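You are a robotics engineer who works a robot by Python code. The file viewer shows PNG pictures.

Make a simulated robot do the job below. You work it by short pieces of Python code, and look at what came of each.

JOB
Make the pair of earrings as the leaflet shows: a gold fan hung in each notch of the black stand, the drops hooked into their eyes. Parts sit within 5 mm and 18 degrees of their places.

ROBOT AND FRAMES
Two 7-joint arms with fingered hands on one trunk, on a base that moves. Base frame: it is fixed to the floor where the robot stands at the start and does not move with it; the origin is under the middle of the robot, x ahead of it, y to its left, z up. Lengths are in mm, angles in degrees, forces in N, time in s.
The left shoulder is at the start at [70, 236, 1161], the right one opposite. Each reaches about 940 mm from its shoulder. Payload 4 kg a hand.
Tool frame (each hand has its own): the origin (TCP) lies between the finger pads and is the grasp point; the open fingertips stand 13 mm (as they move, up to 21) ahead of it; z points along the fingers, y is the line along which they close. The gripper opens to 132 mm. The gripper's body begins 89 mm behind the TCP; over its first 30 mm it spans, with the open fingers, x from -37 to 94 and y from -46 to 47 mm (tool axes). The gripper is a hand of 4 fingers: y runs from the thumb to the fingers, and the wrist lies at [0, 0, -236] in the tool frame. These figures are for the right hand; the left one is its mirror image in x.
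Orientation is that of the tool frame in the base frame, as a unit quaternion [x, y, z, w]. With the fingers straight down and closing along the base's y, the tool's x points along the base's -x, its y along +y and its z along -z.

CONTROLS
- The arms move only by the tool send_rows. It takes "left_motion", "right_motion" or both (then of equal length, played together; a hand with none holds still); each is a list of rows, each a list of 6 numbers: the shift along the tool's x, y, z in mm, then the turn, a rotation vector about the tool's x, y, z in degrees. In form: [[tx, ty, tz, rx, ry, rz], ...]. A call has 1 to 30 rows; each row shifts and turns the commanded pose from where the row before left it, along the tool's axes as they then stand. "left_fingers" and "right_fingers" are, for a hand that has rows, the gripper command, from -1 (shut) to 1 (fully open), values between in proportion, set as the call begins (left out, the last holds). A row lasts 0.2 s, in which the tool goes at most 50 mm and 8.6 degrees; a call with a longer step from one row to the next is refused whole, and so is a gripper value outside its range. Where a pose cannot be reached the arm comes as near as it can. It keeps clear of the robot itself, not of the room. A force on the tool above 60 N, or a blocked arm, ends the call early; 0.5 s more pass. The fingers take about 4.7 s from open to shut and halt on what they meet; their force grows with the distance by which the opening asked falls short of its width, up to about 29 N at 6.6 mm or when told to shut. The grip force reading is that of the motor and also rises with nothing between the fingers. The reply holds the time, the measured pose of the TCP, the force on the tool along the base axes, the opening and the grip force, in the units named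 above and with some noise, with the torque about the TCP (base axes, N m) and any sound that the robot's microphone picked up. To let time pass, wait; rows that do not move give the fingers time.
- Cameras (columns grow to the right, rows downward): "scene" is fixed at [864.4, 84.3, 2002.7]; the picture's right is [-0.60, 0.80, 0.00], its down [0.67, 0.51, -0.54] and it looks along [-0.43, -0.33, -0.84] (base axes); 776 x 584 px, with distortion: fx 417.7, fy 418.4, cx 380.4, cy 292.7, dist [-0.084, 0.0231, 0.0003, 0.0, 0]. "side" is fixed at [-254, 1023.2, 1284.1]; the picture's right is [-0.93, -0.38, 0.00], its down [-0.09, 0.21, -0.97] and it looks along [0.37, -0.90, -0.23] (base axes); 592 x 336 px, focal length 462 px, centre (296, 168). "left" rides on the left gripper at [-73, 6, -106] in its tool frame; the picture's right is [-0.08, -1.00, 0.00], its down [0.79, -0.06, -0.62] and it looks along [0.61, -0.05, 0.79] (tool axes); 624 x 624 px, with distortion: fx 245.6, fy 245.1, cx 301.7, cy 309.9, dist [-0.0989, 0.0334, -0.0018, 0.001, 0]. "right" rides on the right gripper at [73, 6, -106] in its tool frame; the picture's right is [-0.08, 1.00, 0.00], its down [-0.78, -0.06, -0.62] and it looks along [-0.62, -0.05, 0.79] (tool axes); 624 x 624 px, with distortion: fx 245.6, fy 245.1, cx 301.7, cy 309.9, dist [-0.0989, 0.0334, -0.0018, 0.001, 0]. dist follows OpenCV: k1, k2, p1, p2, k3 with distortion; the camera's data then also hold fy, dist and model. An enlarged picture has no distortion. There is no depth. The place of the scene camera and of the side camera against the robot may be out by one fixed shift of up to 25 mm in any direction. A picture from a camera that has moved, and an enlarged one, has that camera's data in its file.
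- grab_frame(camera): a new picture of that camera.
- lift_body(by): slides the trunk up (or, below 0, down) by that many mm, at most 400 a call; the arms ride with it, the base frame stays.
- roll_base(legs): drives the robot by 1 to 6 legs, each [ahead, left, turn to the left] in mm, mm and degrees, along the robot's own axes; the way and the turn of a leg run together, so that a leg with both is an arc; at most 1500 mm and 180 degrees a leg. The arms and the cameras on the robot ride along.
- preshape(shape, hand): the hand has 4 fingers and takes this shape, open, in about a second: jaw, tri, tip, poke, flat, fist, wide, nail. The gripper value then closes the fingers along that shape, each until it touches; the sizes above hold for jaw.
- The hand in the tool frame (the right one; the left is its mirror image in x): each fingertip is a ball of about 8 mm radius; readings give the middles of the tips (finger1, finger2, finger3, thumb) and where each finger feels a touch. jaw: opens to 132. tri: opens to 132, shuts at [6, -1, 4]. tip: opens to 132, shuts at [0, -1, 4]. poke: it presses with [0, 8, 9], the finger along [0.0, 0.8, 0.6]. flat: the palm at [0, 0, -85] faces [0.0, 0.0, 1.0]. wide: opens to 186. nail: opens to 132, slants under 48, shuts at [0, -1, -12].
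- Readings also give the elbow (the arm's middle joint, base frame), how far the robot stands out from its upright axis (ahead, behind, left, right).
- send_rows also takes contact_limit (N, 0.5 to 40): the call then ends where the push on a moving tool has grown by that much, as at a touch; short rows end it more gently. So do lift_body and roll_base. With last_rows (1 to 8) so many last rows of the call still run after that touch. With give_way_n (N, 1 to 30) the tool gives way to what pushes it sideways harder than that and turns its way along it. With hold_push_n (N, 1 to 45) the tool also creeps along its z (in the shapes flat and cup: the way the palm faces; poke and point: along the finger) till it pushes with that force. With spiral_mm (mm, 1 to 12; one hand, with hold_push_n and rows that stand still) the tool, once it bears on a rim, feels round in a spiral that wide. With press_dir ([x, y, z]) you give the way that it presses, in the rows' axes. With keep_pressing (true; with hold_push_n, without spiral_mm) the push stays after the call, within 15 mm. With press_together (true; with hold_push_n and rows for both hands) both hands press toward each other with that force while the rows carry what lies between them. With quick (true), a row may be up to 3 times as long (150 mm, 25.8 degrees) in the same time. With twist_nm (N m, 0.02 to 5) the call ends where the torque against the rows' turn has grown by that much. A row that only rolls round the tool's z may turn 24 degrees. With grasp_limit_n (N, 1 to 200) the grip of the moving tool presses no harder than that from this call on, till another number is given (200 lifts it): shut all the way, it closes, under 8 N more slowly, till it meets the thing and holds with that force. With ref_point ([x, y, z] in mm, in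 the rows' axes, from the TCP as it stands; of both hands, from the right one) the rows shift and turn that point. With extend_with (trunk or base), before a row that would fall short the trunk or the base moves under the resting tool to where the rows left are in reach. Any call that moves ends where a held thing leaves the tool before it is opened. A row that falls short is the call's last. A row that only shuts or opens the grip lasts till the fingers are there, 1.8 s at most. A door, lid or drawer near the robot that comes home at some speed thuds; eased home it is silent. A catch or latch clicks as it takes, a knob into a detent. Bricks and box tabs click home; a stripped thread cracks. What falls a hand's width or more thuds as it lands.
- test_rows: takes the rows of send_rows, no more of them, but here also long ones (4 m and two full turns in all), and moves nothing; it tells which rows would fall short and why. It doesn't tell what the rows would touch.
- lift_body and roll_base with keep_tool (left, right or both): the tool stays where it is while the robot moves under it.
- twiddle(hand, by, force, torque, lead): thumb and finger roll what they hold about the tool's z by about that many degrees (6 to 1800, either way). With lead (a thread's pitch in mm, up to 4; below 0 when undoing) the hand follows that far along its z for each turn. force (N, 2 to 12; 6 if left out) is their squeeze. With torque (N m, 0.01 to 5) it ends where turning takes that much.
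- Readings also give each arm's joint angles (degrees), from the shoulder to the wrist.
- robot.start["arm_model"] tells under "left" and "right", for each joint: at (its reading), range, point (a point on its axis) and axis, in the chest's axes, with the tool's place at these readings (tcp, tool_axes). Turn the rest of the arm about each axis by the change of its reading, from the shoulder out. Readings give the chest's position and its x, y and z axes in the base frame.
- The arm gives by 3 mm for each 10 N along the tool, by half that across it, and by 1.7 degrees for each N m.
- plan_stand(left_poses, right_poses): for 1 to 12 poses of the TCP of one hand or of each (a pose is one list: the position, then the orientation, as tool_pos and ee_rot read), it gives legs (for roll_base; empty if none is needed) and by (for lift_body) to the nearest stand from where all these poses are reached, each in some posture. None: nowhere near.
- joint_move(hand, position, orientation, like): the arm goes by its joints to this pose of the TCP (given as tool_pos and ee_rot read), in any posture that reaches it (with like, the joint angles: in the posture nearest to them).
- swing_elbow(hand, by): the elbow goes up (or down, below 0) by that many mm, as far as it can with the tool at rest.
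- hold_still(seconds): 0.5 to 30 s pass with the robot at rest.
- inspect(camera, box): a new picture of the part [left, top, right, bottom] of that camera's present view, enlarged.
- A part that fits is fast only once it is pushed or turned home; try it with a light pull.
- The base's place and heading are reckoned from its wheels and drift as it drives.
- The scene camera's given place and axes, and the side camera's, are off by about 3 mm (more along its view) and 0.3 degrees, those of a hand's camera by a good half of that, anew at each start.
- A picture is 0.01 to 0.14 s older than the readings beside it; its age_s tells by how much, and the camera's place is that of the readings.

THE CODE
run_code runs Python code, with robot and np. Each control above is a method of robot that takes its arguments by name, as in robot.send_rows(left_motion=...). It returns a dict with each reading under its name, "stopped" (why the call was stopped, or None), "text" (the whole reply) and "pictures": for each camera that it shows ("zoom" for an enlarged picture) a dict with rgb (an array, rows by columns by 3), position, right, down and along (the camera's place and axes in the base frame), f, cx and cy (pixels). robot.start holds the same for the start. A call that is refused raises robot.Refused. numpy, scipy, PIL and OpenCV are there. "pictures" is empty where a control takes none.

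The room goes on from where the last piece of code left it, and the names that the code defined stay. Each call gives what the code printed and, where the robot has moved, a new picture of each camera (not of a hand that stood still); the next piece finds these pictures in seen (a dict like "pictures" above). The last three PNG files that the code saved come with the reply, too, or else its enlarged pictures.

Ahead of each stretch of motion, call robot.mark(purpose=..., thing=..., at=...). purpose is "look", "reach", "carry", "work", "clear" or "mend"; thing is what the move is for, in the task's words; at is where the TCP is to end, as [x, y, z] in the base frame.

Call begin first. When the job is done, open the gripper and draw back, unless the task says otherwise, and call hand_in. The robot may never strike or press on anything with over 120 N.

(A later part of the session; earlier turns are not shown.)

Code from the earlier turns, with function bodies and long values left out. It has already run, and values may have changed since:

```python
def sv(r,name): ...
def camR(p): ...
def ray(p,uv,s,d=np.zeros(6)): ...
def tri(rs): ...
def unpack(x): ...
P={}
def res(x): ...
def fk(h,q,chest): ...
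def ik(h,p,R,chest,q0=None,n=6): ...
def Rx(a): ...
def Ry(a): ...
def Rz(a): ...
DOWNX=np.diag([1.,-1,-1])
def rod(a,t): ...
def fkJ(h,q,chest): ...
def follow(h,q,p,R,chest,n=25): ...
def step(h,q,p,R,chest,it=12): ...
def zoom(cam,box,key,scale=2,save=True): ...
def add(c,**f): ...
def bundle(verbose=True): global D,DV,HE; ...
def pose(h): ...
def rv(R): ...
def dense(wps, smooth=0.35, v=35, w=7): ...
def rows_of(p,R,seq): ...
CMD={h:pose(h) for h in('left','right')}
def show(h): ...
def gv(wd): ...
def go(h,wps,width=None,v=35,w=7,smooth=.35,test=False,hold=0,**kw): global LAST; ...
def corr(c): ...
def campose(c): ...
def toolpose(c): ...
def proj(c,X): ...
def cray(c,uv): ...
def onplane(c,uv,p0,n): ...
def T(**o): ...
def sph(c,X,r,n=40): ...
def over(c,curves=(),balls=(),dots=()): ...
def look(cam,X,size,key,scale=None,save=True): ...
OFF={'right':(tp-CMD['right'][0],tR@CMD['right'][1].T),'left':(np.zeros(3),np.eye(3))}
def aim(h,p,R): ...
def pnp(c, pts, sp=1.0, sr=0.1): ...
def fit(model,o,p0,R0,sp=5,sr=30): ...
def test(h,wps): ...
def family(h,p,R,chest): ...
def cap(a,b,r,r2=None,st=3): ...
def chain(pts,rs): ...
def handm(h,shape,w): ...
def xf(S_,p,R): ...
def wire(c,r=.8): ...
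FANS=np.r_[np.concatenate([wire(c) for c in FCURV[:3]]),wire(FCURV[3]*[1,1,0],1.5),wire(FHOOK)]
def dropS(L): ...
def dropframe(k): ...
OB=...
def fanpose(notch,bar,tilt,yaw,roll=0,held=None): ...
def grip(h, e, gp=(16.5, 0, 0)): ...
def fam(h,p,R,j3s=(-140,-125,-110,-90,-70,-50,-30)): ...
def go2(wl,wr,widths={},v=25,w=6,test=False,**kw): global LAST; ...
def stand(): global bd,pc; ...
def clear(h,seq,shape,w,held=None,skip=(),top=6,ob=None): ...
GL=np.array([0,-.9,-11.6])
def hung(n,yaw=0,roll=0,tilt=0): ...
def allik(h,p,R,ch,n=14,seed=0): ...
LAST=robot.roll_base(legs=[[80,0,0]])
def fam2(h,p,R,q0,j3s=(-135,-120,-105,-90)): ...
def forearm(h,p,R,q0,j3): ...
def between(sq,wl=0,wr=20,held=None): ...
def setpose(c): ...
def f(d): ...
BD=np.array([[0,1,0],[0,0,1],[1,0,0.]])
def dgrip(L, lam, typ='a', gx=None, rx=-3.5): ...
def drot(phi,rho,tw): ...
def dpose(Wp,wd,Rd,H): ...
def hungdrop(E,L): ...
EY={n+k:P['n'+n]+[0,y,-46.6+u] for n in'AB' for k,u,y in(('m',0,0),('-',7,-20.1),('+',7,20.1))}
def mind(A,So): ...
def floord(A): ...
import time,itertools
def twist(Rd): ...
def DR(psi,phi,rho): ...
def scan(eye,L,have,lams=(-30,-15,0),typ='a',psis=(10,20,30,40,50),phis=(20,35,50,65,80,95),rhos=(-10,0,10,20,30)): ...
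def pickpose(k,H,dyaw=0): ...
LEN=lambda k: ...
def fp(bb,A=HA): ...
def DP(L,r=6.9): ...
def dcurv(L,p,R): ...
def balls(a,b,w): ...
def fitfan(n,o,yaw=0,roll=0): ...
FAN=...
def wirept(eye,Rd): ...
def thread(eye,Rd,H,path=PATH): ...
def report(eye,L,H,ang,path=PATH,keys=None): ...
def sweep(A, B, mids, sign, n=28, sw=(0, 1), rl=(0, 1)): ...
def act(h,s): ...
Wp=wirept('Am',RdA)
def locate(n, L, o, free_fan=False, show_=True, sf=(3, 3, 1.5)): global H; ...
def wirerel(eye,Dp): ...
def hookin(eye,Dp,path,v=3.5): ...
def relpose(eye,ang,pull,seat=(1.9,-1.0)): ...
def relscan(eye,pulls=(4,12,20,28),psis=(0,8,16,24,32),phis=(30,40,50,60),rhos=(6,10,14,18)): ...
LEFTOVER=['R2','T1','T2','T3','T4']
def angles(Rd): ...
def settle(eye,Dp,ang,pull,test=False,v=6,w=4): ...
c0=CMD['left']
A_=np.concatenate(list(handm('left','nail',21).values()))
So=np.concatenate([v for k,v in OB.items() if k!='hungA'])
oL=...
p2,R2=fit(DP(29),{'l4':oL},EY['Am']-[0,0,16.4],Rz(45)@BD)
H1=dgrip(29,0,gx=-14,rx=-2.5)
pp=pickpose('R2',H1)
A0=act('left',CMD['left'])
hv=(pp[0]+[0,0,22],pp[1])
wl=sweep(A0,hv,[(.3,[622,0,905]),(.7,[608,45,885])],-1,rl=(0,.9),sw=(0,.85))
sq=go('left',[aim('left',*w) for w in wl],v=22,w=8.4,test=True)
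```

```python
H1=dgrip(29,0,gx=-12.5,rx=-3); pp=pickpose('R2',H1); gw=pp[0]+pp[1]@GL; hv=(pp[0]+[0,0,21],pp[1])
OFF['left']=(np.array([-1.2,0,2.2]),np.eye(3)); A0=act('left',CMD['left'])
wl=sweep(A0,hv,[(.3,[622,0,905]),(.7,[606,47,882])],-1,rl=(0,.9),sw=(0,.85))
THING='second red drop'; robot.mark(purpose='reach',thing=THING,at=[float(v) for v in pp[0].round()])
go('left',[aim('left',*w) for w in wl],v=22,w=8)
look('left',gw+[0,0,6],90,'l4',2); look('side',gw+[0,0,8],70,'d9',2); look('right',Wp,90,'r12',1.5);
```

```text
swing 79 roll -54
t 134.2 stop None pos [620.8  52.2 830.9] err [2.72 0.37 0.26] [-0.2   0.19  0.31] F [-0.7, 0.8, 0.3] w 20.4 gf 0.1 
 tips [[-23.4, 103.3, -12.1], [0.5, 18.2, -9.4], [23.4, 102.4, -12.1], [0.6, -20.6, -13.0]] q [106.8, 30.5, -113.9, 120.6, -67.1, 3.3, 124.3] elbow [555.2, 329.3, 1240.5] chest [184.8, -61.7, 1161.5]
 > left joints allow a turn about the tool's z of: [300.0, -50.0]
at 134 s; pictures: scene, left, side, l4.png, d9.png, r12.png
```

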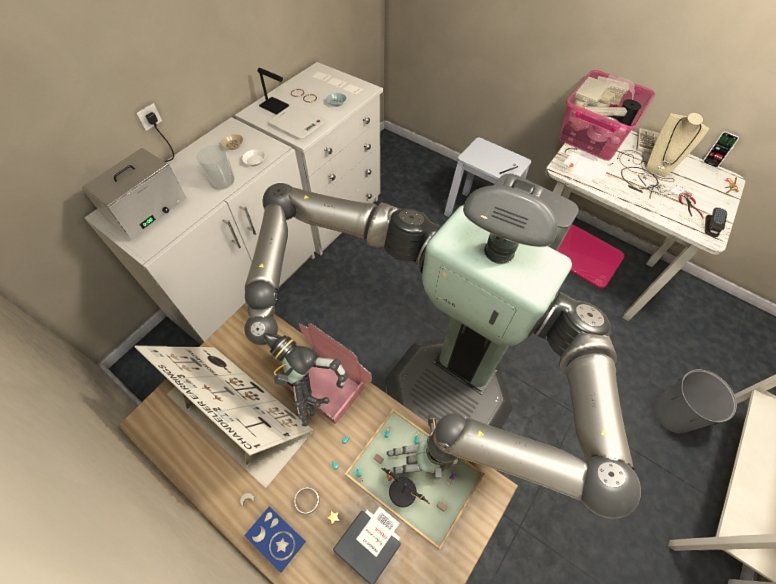

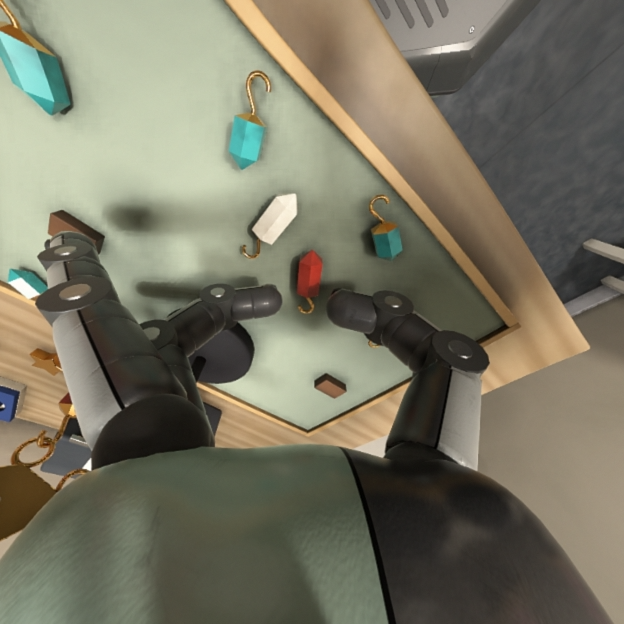

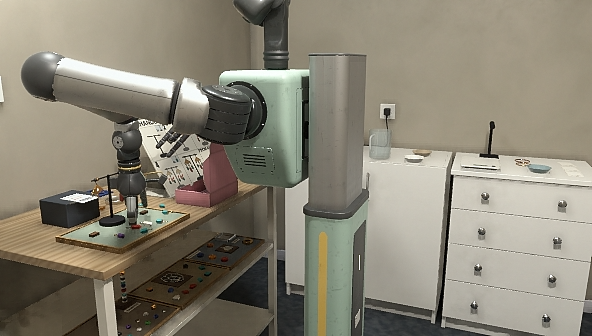

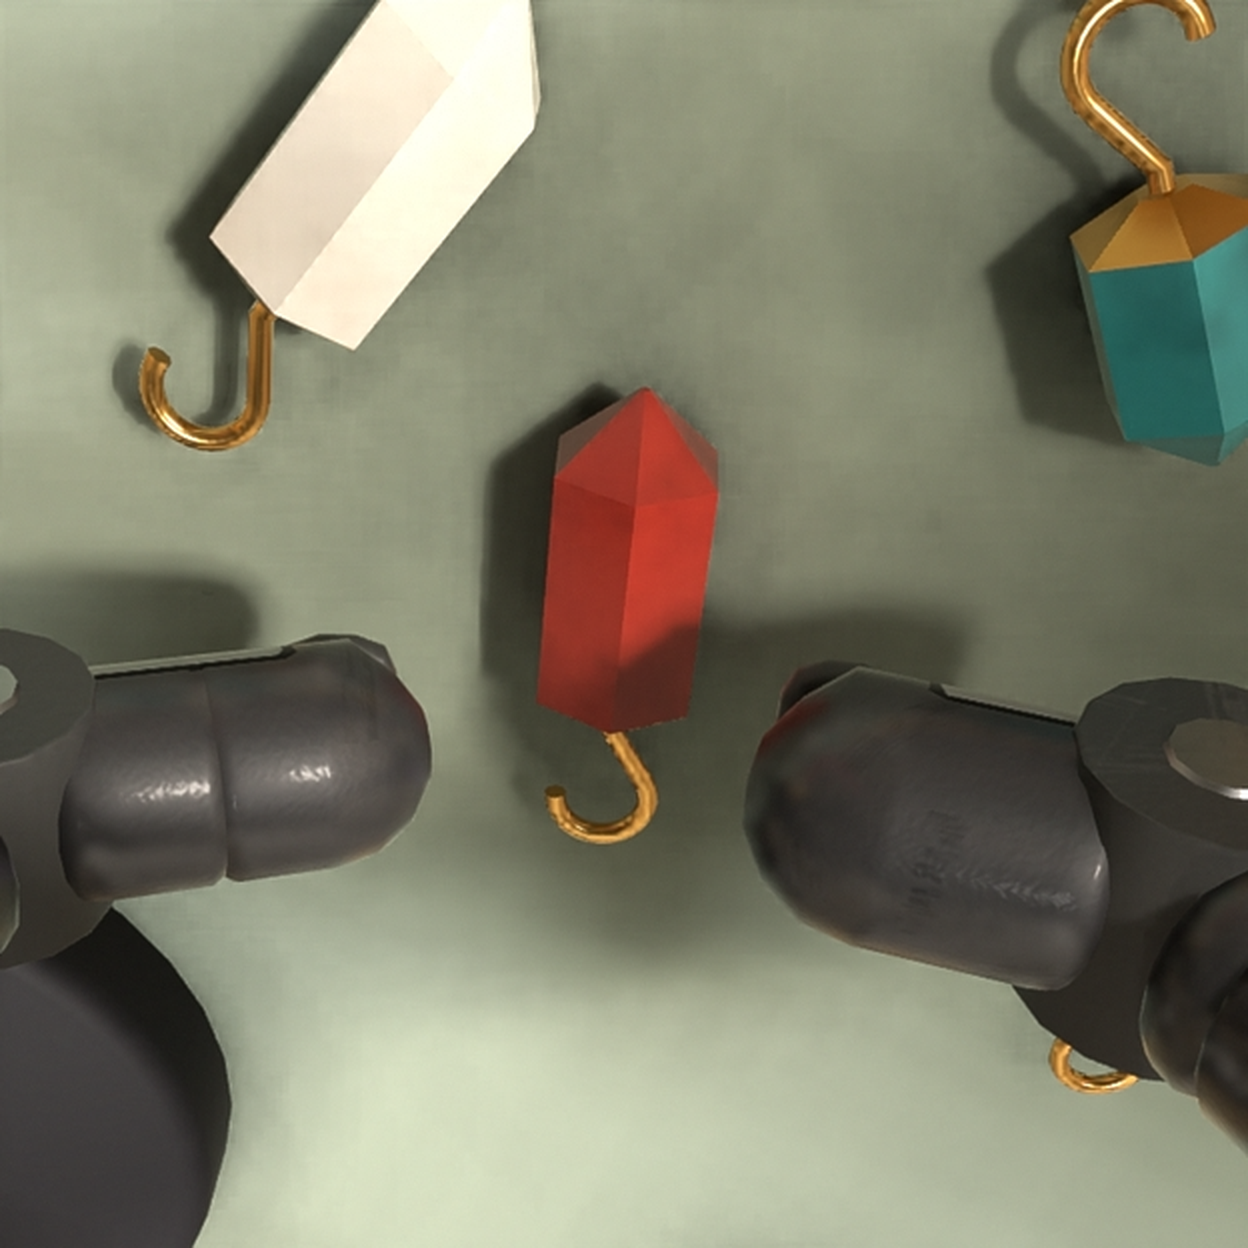

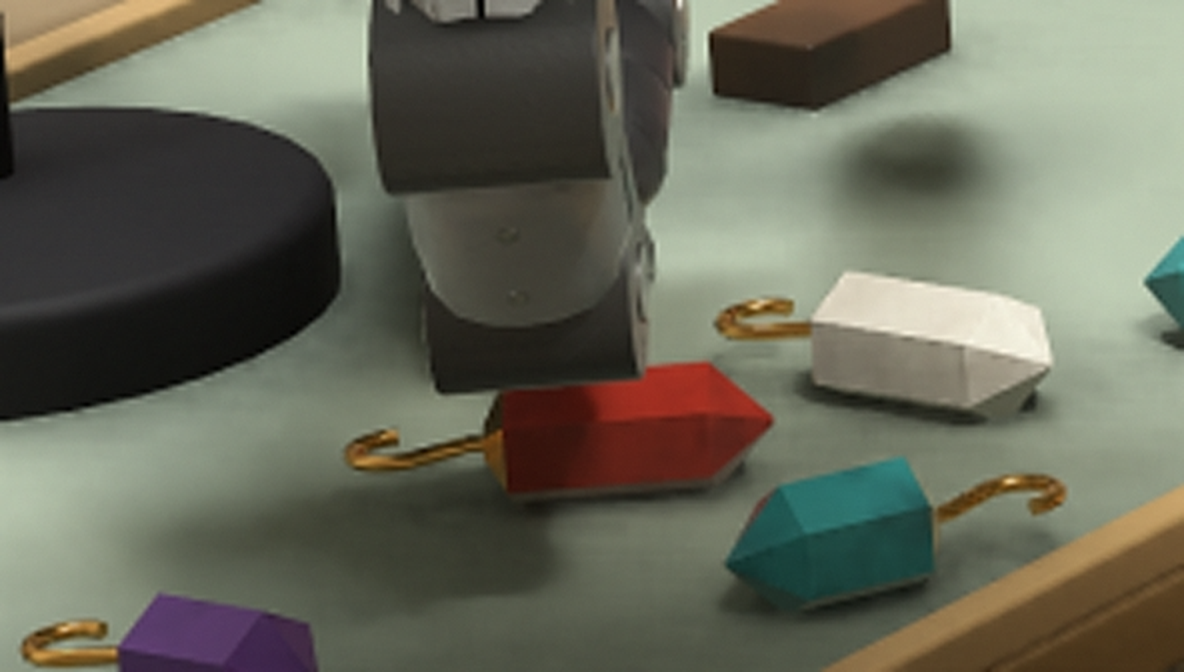

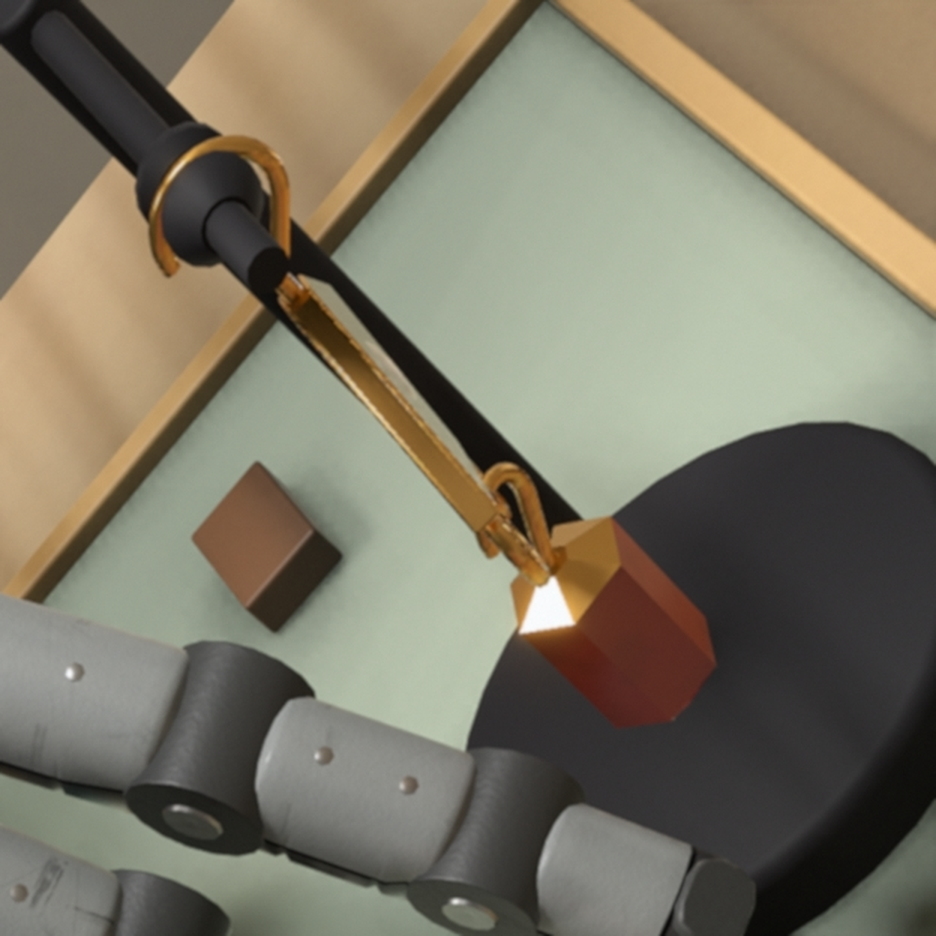

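```python
def pickloc(k,oL,extra={}):
    pd,Rd=dropframe(k)
    for q_ in oL: P['_'+q_]=pd+Rd@DP(LEN(k))[q_]
    a,b=pnp('l4',dict({'_'+q_:v for q_,v in oL.items()},**extra),sp=2,sr=.2)
    p2,R2=fit(DP(LEN(k)),{'l4':oL},pd,Rd); print(p2-pd,rv(Rd.T@R2))
pickloc('R2',dict(tip=(647,390),end=(555,793),bt=(636,506),brt=(555,477),blt=(718,493),at=(611,734),art=(537,701),alt=(689,716),brb=(560,436),blb=(718,451)),dict(Wend=(159,356),T3end=(1198,35),T3root=(1162,188)))
go('left',[aim('left',pp[0]+[0,0,12],pp[1]),aim('left',pp[0]+[0,0,.3],pp[1])],v=6)
look('left',gw,70,'l4',1.5);
```

```text
pnp [-1.25 -0.74  0.03 -0.03  0.   -0.05] res mm 0.25290885147704595
tool [618.81  51.78 832.87] off [ 0.73 -0.06  2.23] [-0.17  0.06  0.22]
fit res mm [-0.  -0.1  0.   0.2 -0.   0.2  0.   0.   0.1  0.  -0.  -0.1  0.1 -0.  -0.2 -0.1  0.1 -0.1  0.  -0.1]
[-0.19 -0.04  0.21] [0.3  0.62 0.2 ]
t 135.7 stop None pos [617.7  51.5 810. ] err [ 1.55 -0.39  0.09] [ 0.13 -0.18  0.54] F [1.1, -0.8, -0.6] w 20.4 gf 0.0 
 tips [[-23.4, 103.3, -12.1], [0.5, 18.2, -9.4], [23.4, 102.4, -12.1], [0.6, -20.6, -13.0]] q [104.4, 29.8, -115.0, 120.1, -66.2, 0.1, 124.3] elbow [558.6, 325.6, 1228.8] chest [184.8, -61.6, 1161.5]
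 > left joints allow a turn about the tool's z of: [300.0, -50.0]
at 136 s; pictures: scene, left, side, l4.png
```

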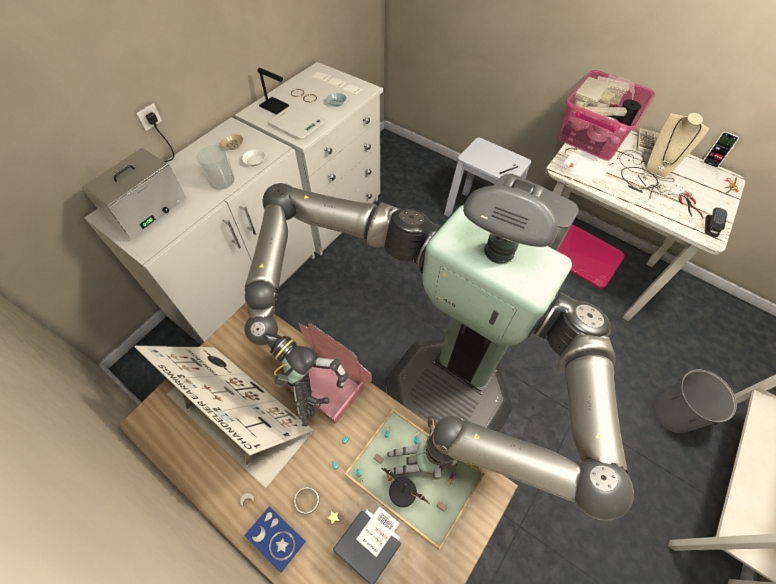

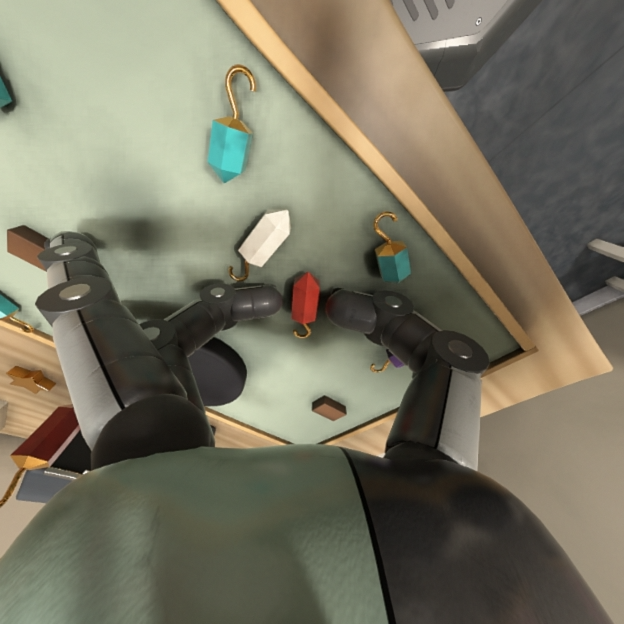

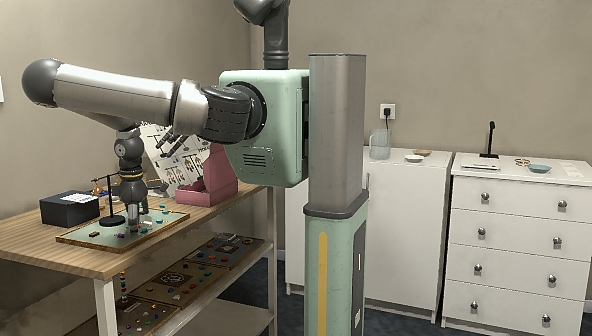

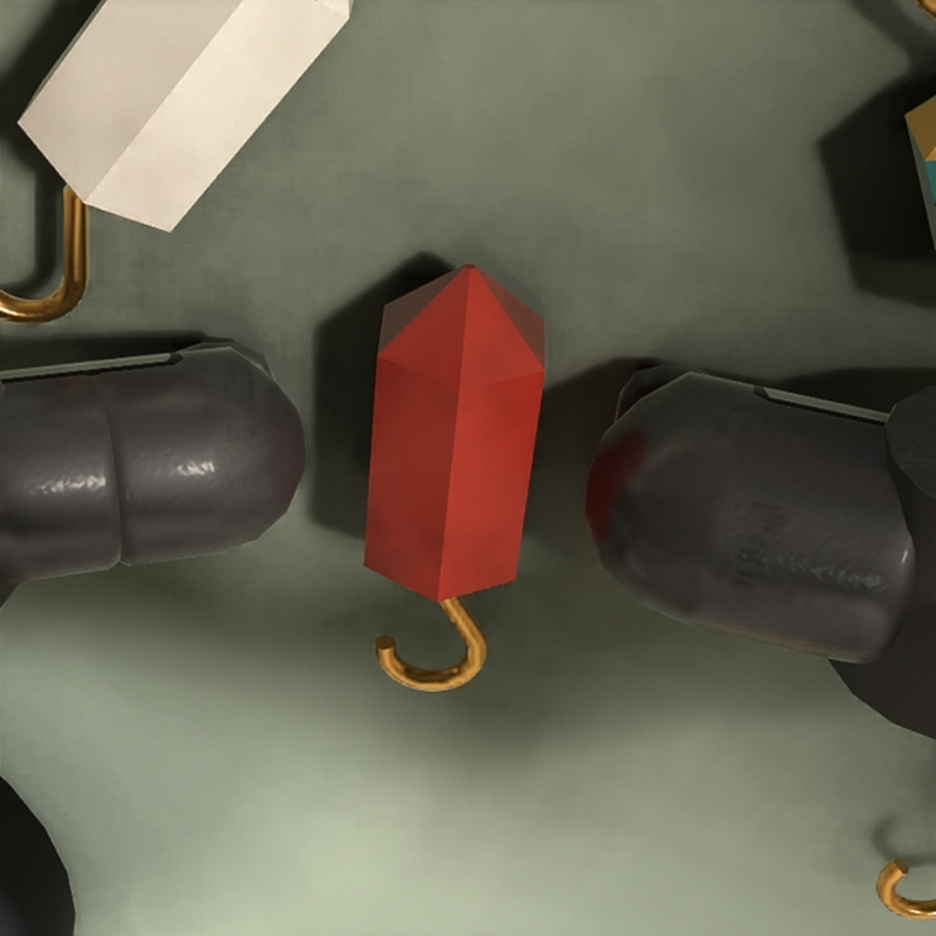

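```python
c0=CMD['left']
go('left',[(c0[0]+[0,0,-.5],c0[1])],width=0,hold=4,grasp_limit_n=3)
look('left',gw,70,'l4',1.5)
OB.pop('R2'); LEFTOVER.remove('R2')
H=(np.array([12.5,-2,-4.8]),Rx(2)@DOWNX)
for ang in((-2,30,18),(-2,30,22),(0,15,20),(0,15,24),(-3,38,18)): report('Bm',29,H,ang,path=[(10,-8),(5,-10),(-2,-8),(-4.6,-3.6),(-1.9,-1),(1.5,-.4)])
```

```text
t 138.2 stop None pos [617.3  51.5 810.5] err [ 1.15 -0.39  1.09] [-0.01 -0.1   0.65] F [0.8, 0.1, 1.3] w 8.3 gf 2.9 
 tips [[-23.7, 91.7, -3.8], [0.1, 10.7, -11.0], [22.7, 90.8, -4.1], [-0.1, -14.9, -13.2]] q [104.5, 29.9, -114.9, 120.3, -66.2, 0.1, 124.3] elbow [557.4, 323.8, 1228.5] chest [184.8, -61.7, 1161.5]
 > left_mean force: [-0.23, -0.06, 1.21]
 > left_touch: [[-22.9, 91.2, 3.9], [-0.1, 5.0, -8.0], -, [-0.2, -7.9, -7.4]]
 > right_mean force: [0.03, 0.11, -0.13]
 > left joints allow a turn about the tool's z of: [300.0, -50.0]
(-2, 30, 18) twist [ 3. 35.] own 0.9 [('web-hungB', 9.8), ('fing-hungB', 11.7), ('thumb-hungB', 14.1), ('cam-floor', 23.8)]
(-2, 30, 22) twist [ 4. 37.] own 0.9 [('web-hungB', 8.6), ('fing-hungB', 11.7), ('thumb-hungB', 14.1), ('cam-floor', 33.8)]
(0, 15, 20) twist [ 3. 25.] own 0.9 [('web-hungB', 10.1), ('fing-hungB', 11.8), ('thumb-hungB', 14.1), ('cam-floor', 19.2)]
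(0, 15, 24) twist [ 3. 28.] own 0.9 [('web-hungB', 8.8), ('fing-hungB', 11.8), ('thumb-hungB', 14.1), ('cam-floor', 29.5)]
(-3, 38, 18) twist [ 3. 41.] own 0.9 [('web-hungB', 9.2), ('fing-hungB', 11.5), ('thumb-hungB', 14.1), ('thumb-floor', 29.2)]
at 138 s; pictures: scene, left, side, l4.png
```

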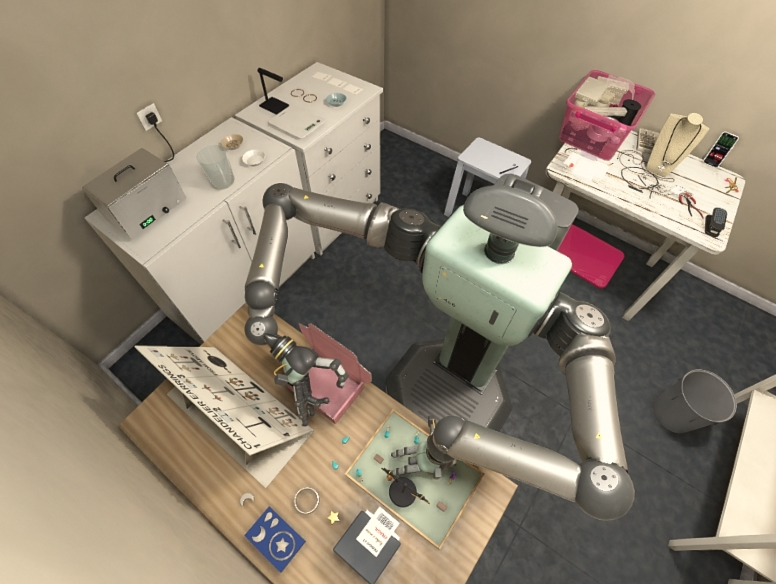

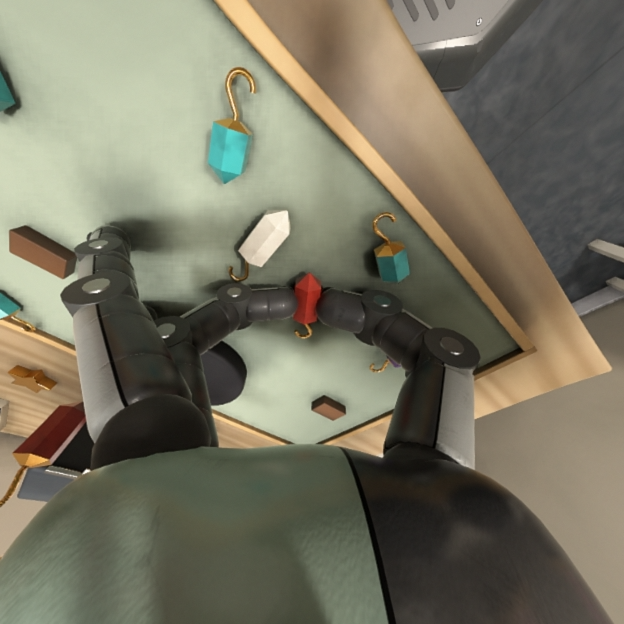

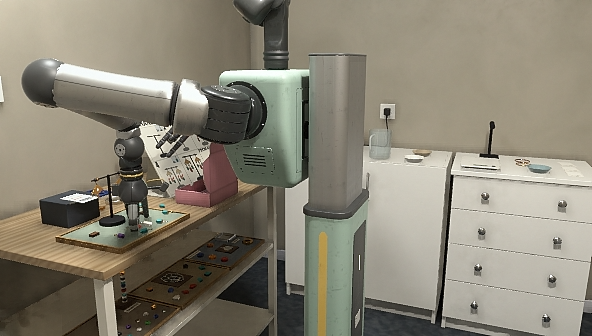

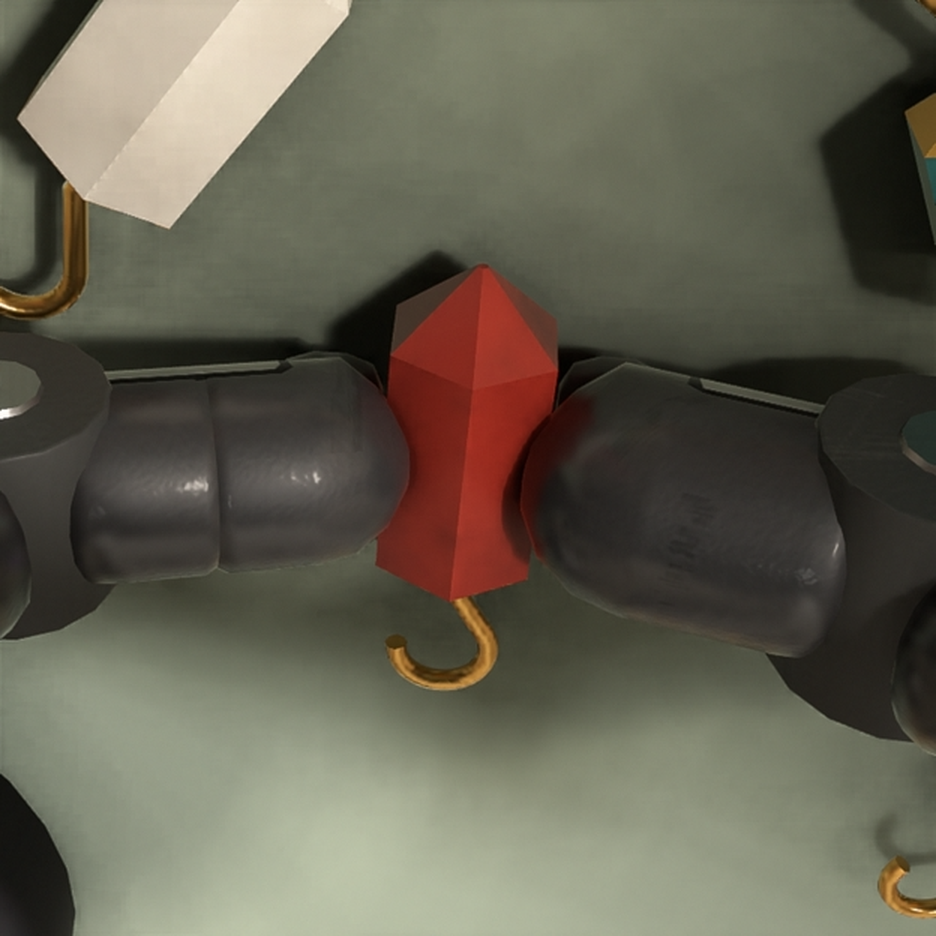

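```python
def wz(phi,X,Zz): s,c=np.sin(np.radians(phi)),np.cos(np.radians(phi)); return (X*s+Zz*c,X*c-Zz*s)
ANG=(0,32,18); RdA=DR(*ANG); Wp=wirept('Bm',RdA)
A0=act('left',CMD['left']); up=(A0[0]+[0,0,10],A0[1])
pre=dpose(Wp,wz(32,22,9),RdA,H); ap=dpose(Wp,wz(32,7,9.5),RdA,H); print(pre[0],ap[0])
wl=[up]+sweep(up,pre,[(.25,[610,65,870]),(.65,[645,72,885])],1,rl=(.1,1),sw=(.1,1))+[ap]
sq=go('left',[aim('left',*w) for w in wl],v=16,w=7,test=True); clear('left',[act('left',s) for s in sq[1:]],'nail',8,held=xf(dropS(29),*H),top=10)
```

```text
[678.04  87.01 876.24] [693.04  87.17 875.77]
swing 71 roll 94
21 every row is in reach
left fingertips at the last pose, as now bent (base frame): [[603.0, 85.0, 904.0], [684.0, 97.0, 883.0], [628.0, 73.0, 941.0], [706.0, 102.0, 870.0]]
20 [('held-hungB', 6.2, 19), ('splay-hungAm', 12.0, 1), ('splay-base', 15.1, 0), ('held-floor', 18.7, 0), ('thumb-T3', 19.7, 0), ('splay-floor', 22.2, 0), ('thumb-floor', 23.0, 0), ('fing-floor', 23.9, 0), ('fing-W', 24.0, 0), ('held-W', 25.1, 0)]
at 138 s; pictures: scene, side
```

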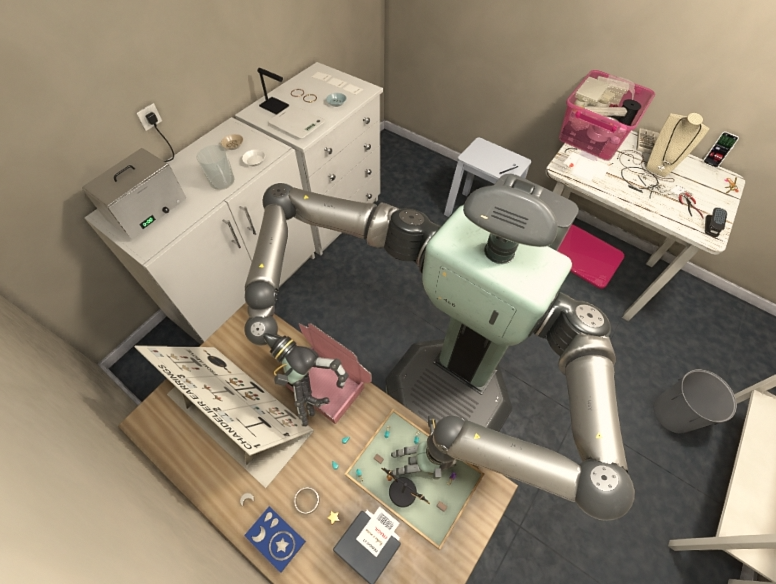

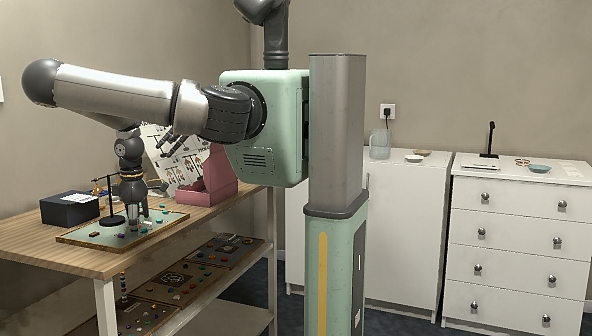

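```python
robot.mark(purpose='carry',thing=THING,at=[float(v) for v in ap[0].round()])
go('left',[aim('left',*up)],v=6)
if LAST['left_grip_width']>5:
    go('left',[aim('left',*w) for w in wl[1:]],v=16,w=7)
    look('left',Wp+[-8,0,0],80,'l4',2); look('right',Wp+[-10,0,0],80,'r12',1.5); look('scene',Wp+[-10,0,0],70,'s6',1.5)
```

```text
t 139.1 stop None pos [615.8  51.6 819.4] err [-0.35 -0.29 -0.01] [-0.05  0.    0.64] F [-1.2, 0.2, 0.0] w 7.6 gf 3.1 
 tips [[-23.0, 89.7, -3.6], [0.3, 9.8, -11.5], [23.0, 90.5, -3.0], [-0.1, -14.9, -13.2]] q [105.3, 30.1, -114.2, 120.8, -67.0, 1.1, 124.8] elbow [557.0, 324.2, 1232.5] chest [184.8, -61.6, 1161.4]
 > left_touch: [-, [-0.1, 4.8, -6.4], -, [0.5, -7.9, -6.7]]
 > left joints allow a turn about the tool's z of: [300.0, -50.0]
t 144.2 stop None pos [693.5  88.8 874. ] err [1.19 1.57 0.46] [0.01 0.01 0.69] F [-0.3, 1.0, 0.8] w 7.6 gf 3.1 
 tips [[-23.0, 89.7, -3.6], [0.3, 9.8, -11.5], [23.0, 90.5, -3.0], [-0.1, -14.9, -13.2]] q [84.0, 62.9, -114.1, 97.0, -8.1, 50.9, -1.5] elbow [429.3, 471.6, 1134.0] chest [184.7, -59.8, 1160.2]
 > left_touch: [-, [0.0, 3.1, -5.3], -, [0.3, -6.7, -7.1]]
 > left joints allow a turn about the tool's z of: [180.0, -190.0]
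at 144 s; pictures: scene, left, side, l4.png, r12.png, s6.png
```

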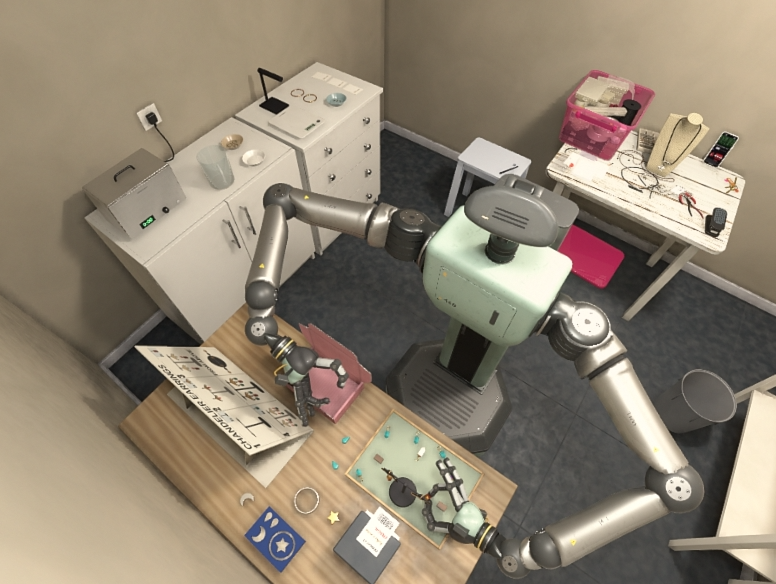

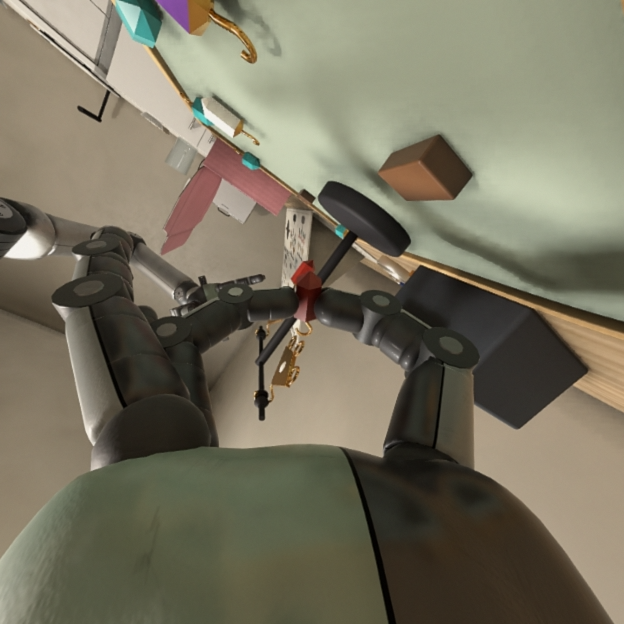

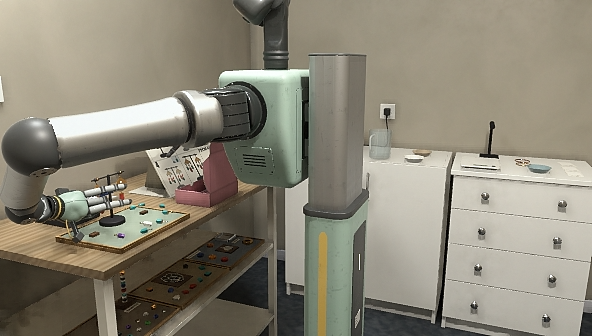

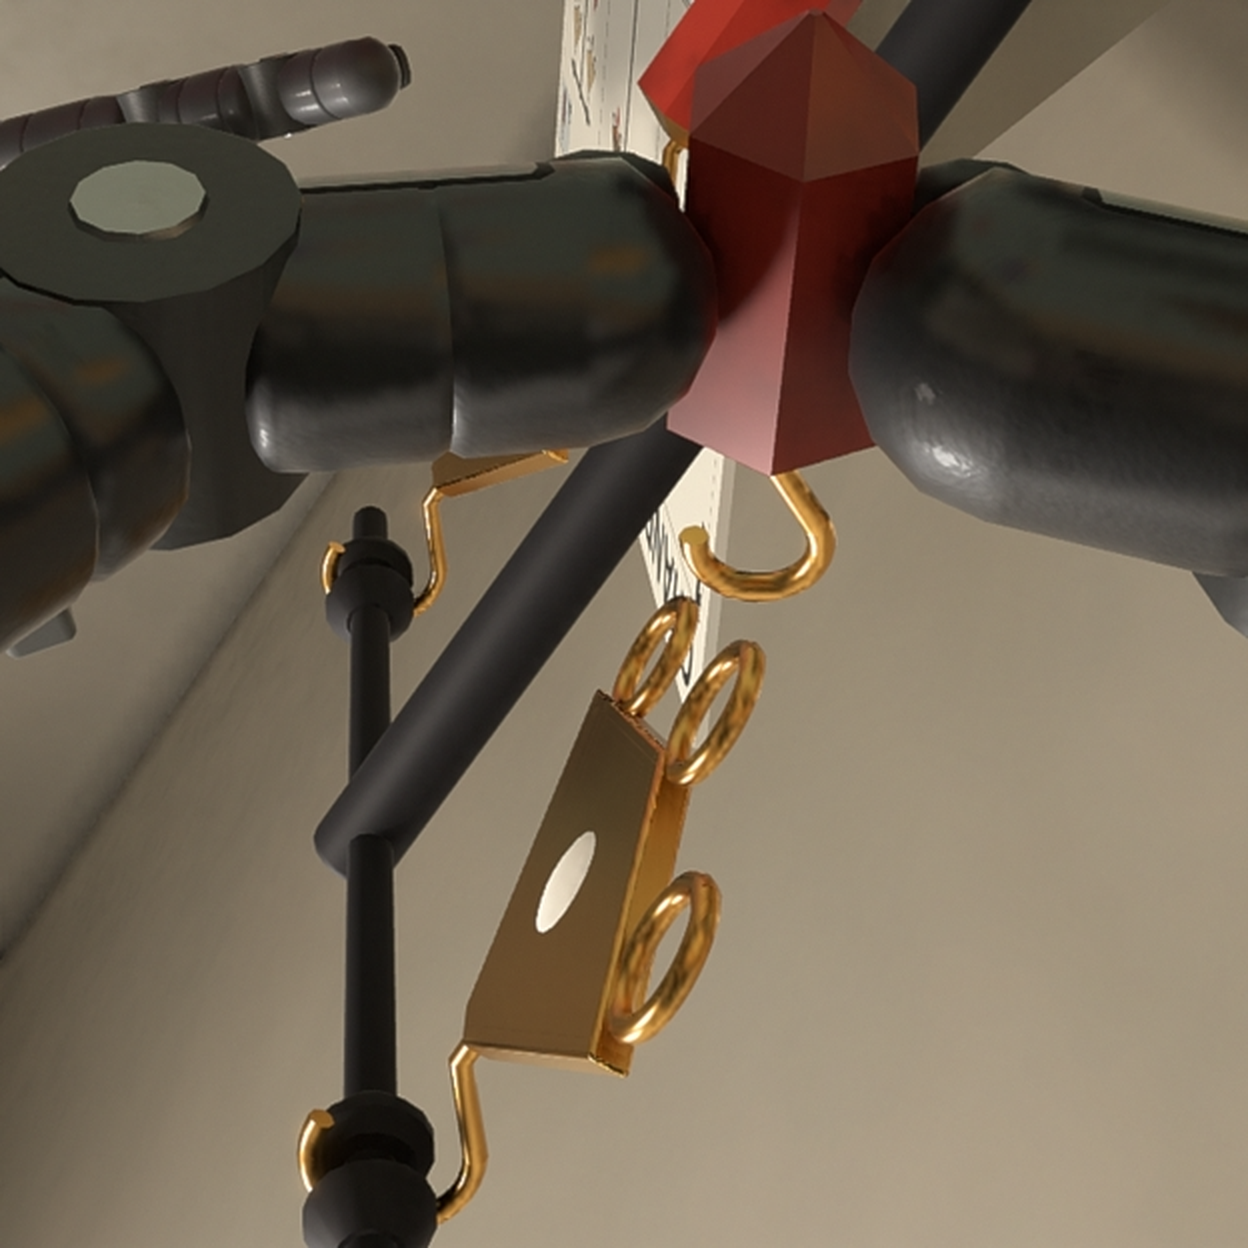

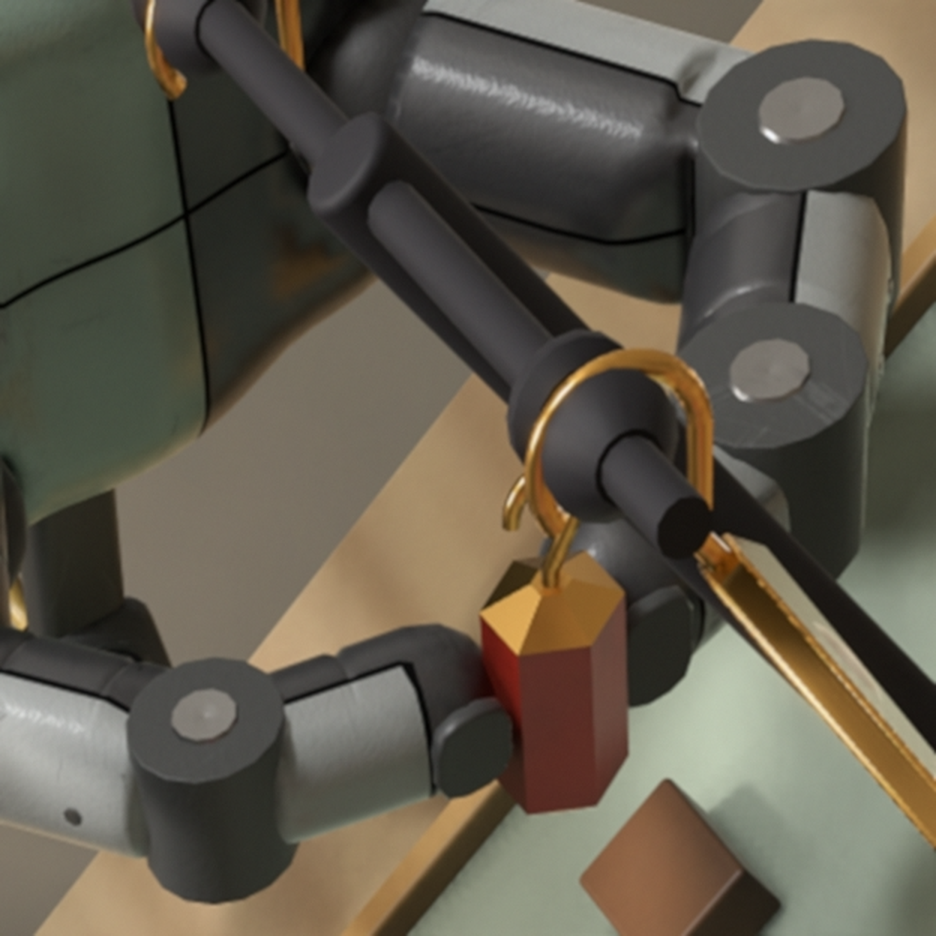

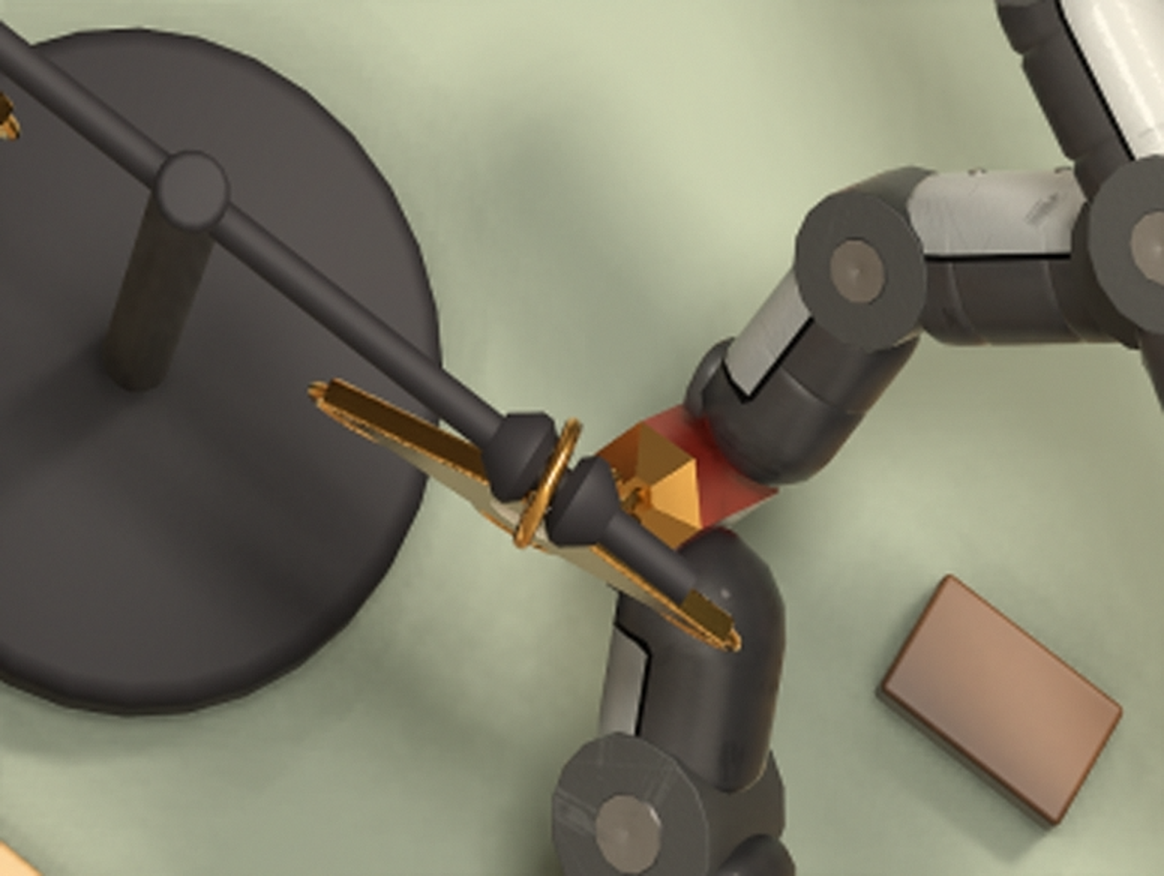

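```python
o={'l4':dict(f_r0=(656,657),f_r1=(717,713),f_r2=(665,958),f_dot=(566,882),f_end=(320,1119),f_c2=(591,1057),f_neck=(462,1055),endA=(370,514),d_tip=(815,14),d_end=(693,537),d_bt=(804,182),d_brt=(689,138),d_blt=(919,152),d_at=(773,475),d_brb=(693,70),d_blb=(916,85)),
   'r12':dict(endA=(684,526),post=(347,166),d_end=(511,526),d_arb=(522,656),d_ad=(590,646),d_art=(482,616),d_alb=(624,594),d_brb=(529,812),d_bd=(597,804),d_blb=(629,753)),
   's6':dict(post=(191,189),f_e0=(309,388),f_e2=(741,646),d_arb=(641,422),d_art=(695,461),d_at=(701,528),d_bt=(778,490))}
Dp=locate('B',29,o,show_=False); print(wirerel('Bm',Dp),wz(32,7,9.5),angles(Dp[1]))
```

```text
res [('r12:d_end', np.float64(0.36)), ('s6:d_art', np.float64(0.33)), ('l4:f_c2', np.float64(0.25)), ('s6:d_bt', np.float64(0.24))] 
 x [-0.1  0.  -0.1 -0.2  0.2  0.2  0.2  0.7  0.2  0.9 -0.  -0.9 -2.6  1.  -2.8 -0.5 -0.4  0.6  0.5 -1.9  2.2 -0.1  0.3 -0.1]
H [13.44 -2.08 -5.53] [ 2.18 -0.67 -0.2 ] OFF [-0.72  1.52  0.66] fan [-0.36  0.72  7.81]
[13.41  0.79 -1.76] (np.float64(11.765891763118482), np.float64(0.9021036628795347)) [ 0.51 31.88 18.21]
at 144 s; pictures: none, as the robot has not moved
```

```python
Dp=hookin('Bm',Dp,[(6,-6),(-.5,-8.2),(-4.3,-4.2),(-1.9,-1),(1.2,-.6)],v=4)
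look('left',Wp+[-2,0,2],50,'l4',1.5); look('side',Wp+[-4,0,0],60,'d9',2);
```

```text
own 1.1
t 146.3 stop None pos [701.4  82.8 883.1] err [1.42 0.19 0.95] [0.01 0.01 0.69] F [0.6, 0.4, 0.1] w 7.6 gf 3.0 
 tips [[-23.0, 89.7, -3.6], [0.3, 9.8, -11.5], [23.0, 90.5, -3.0], [-0.1, -14.9, -13.2]] q [85.8, 61.9, -114.9, 96.7, -7.2, 50.8, 0.5] elbow [435.3, 471.8, 1135.1] chest [184.6, -59.7, 1160.2]
 > left_touch: [-, [0.6, 4.0, -6.2], -, [0.0, -7.3, -7.4]]
 > left joints allow a turn about the tool's z of: [190.0, -190.0]
at 146 s; pictures: scene, left, side, l4.png, d9.png
```

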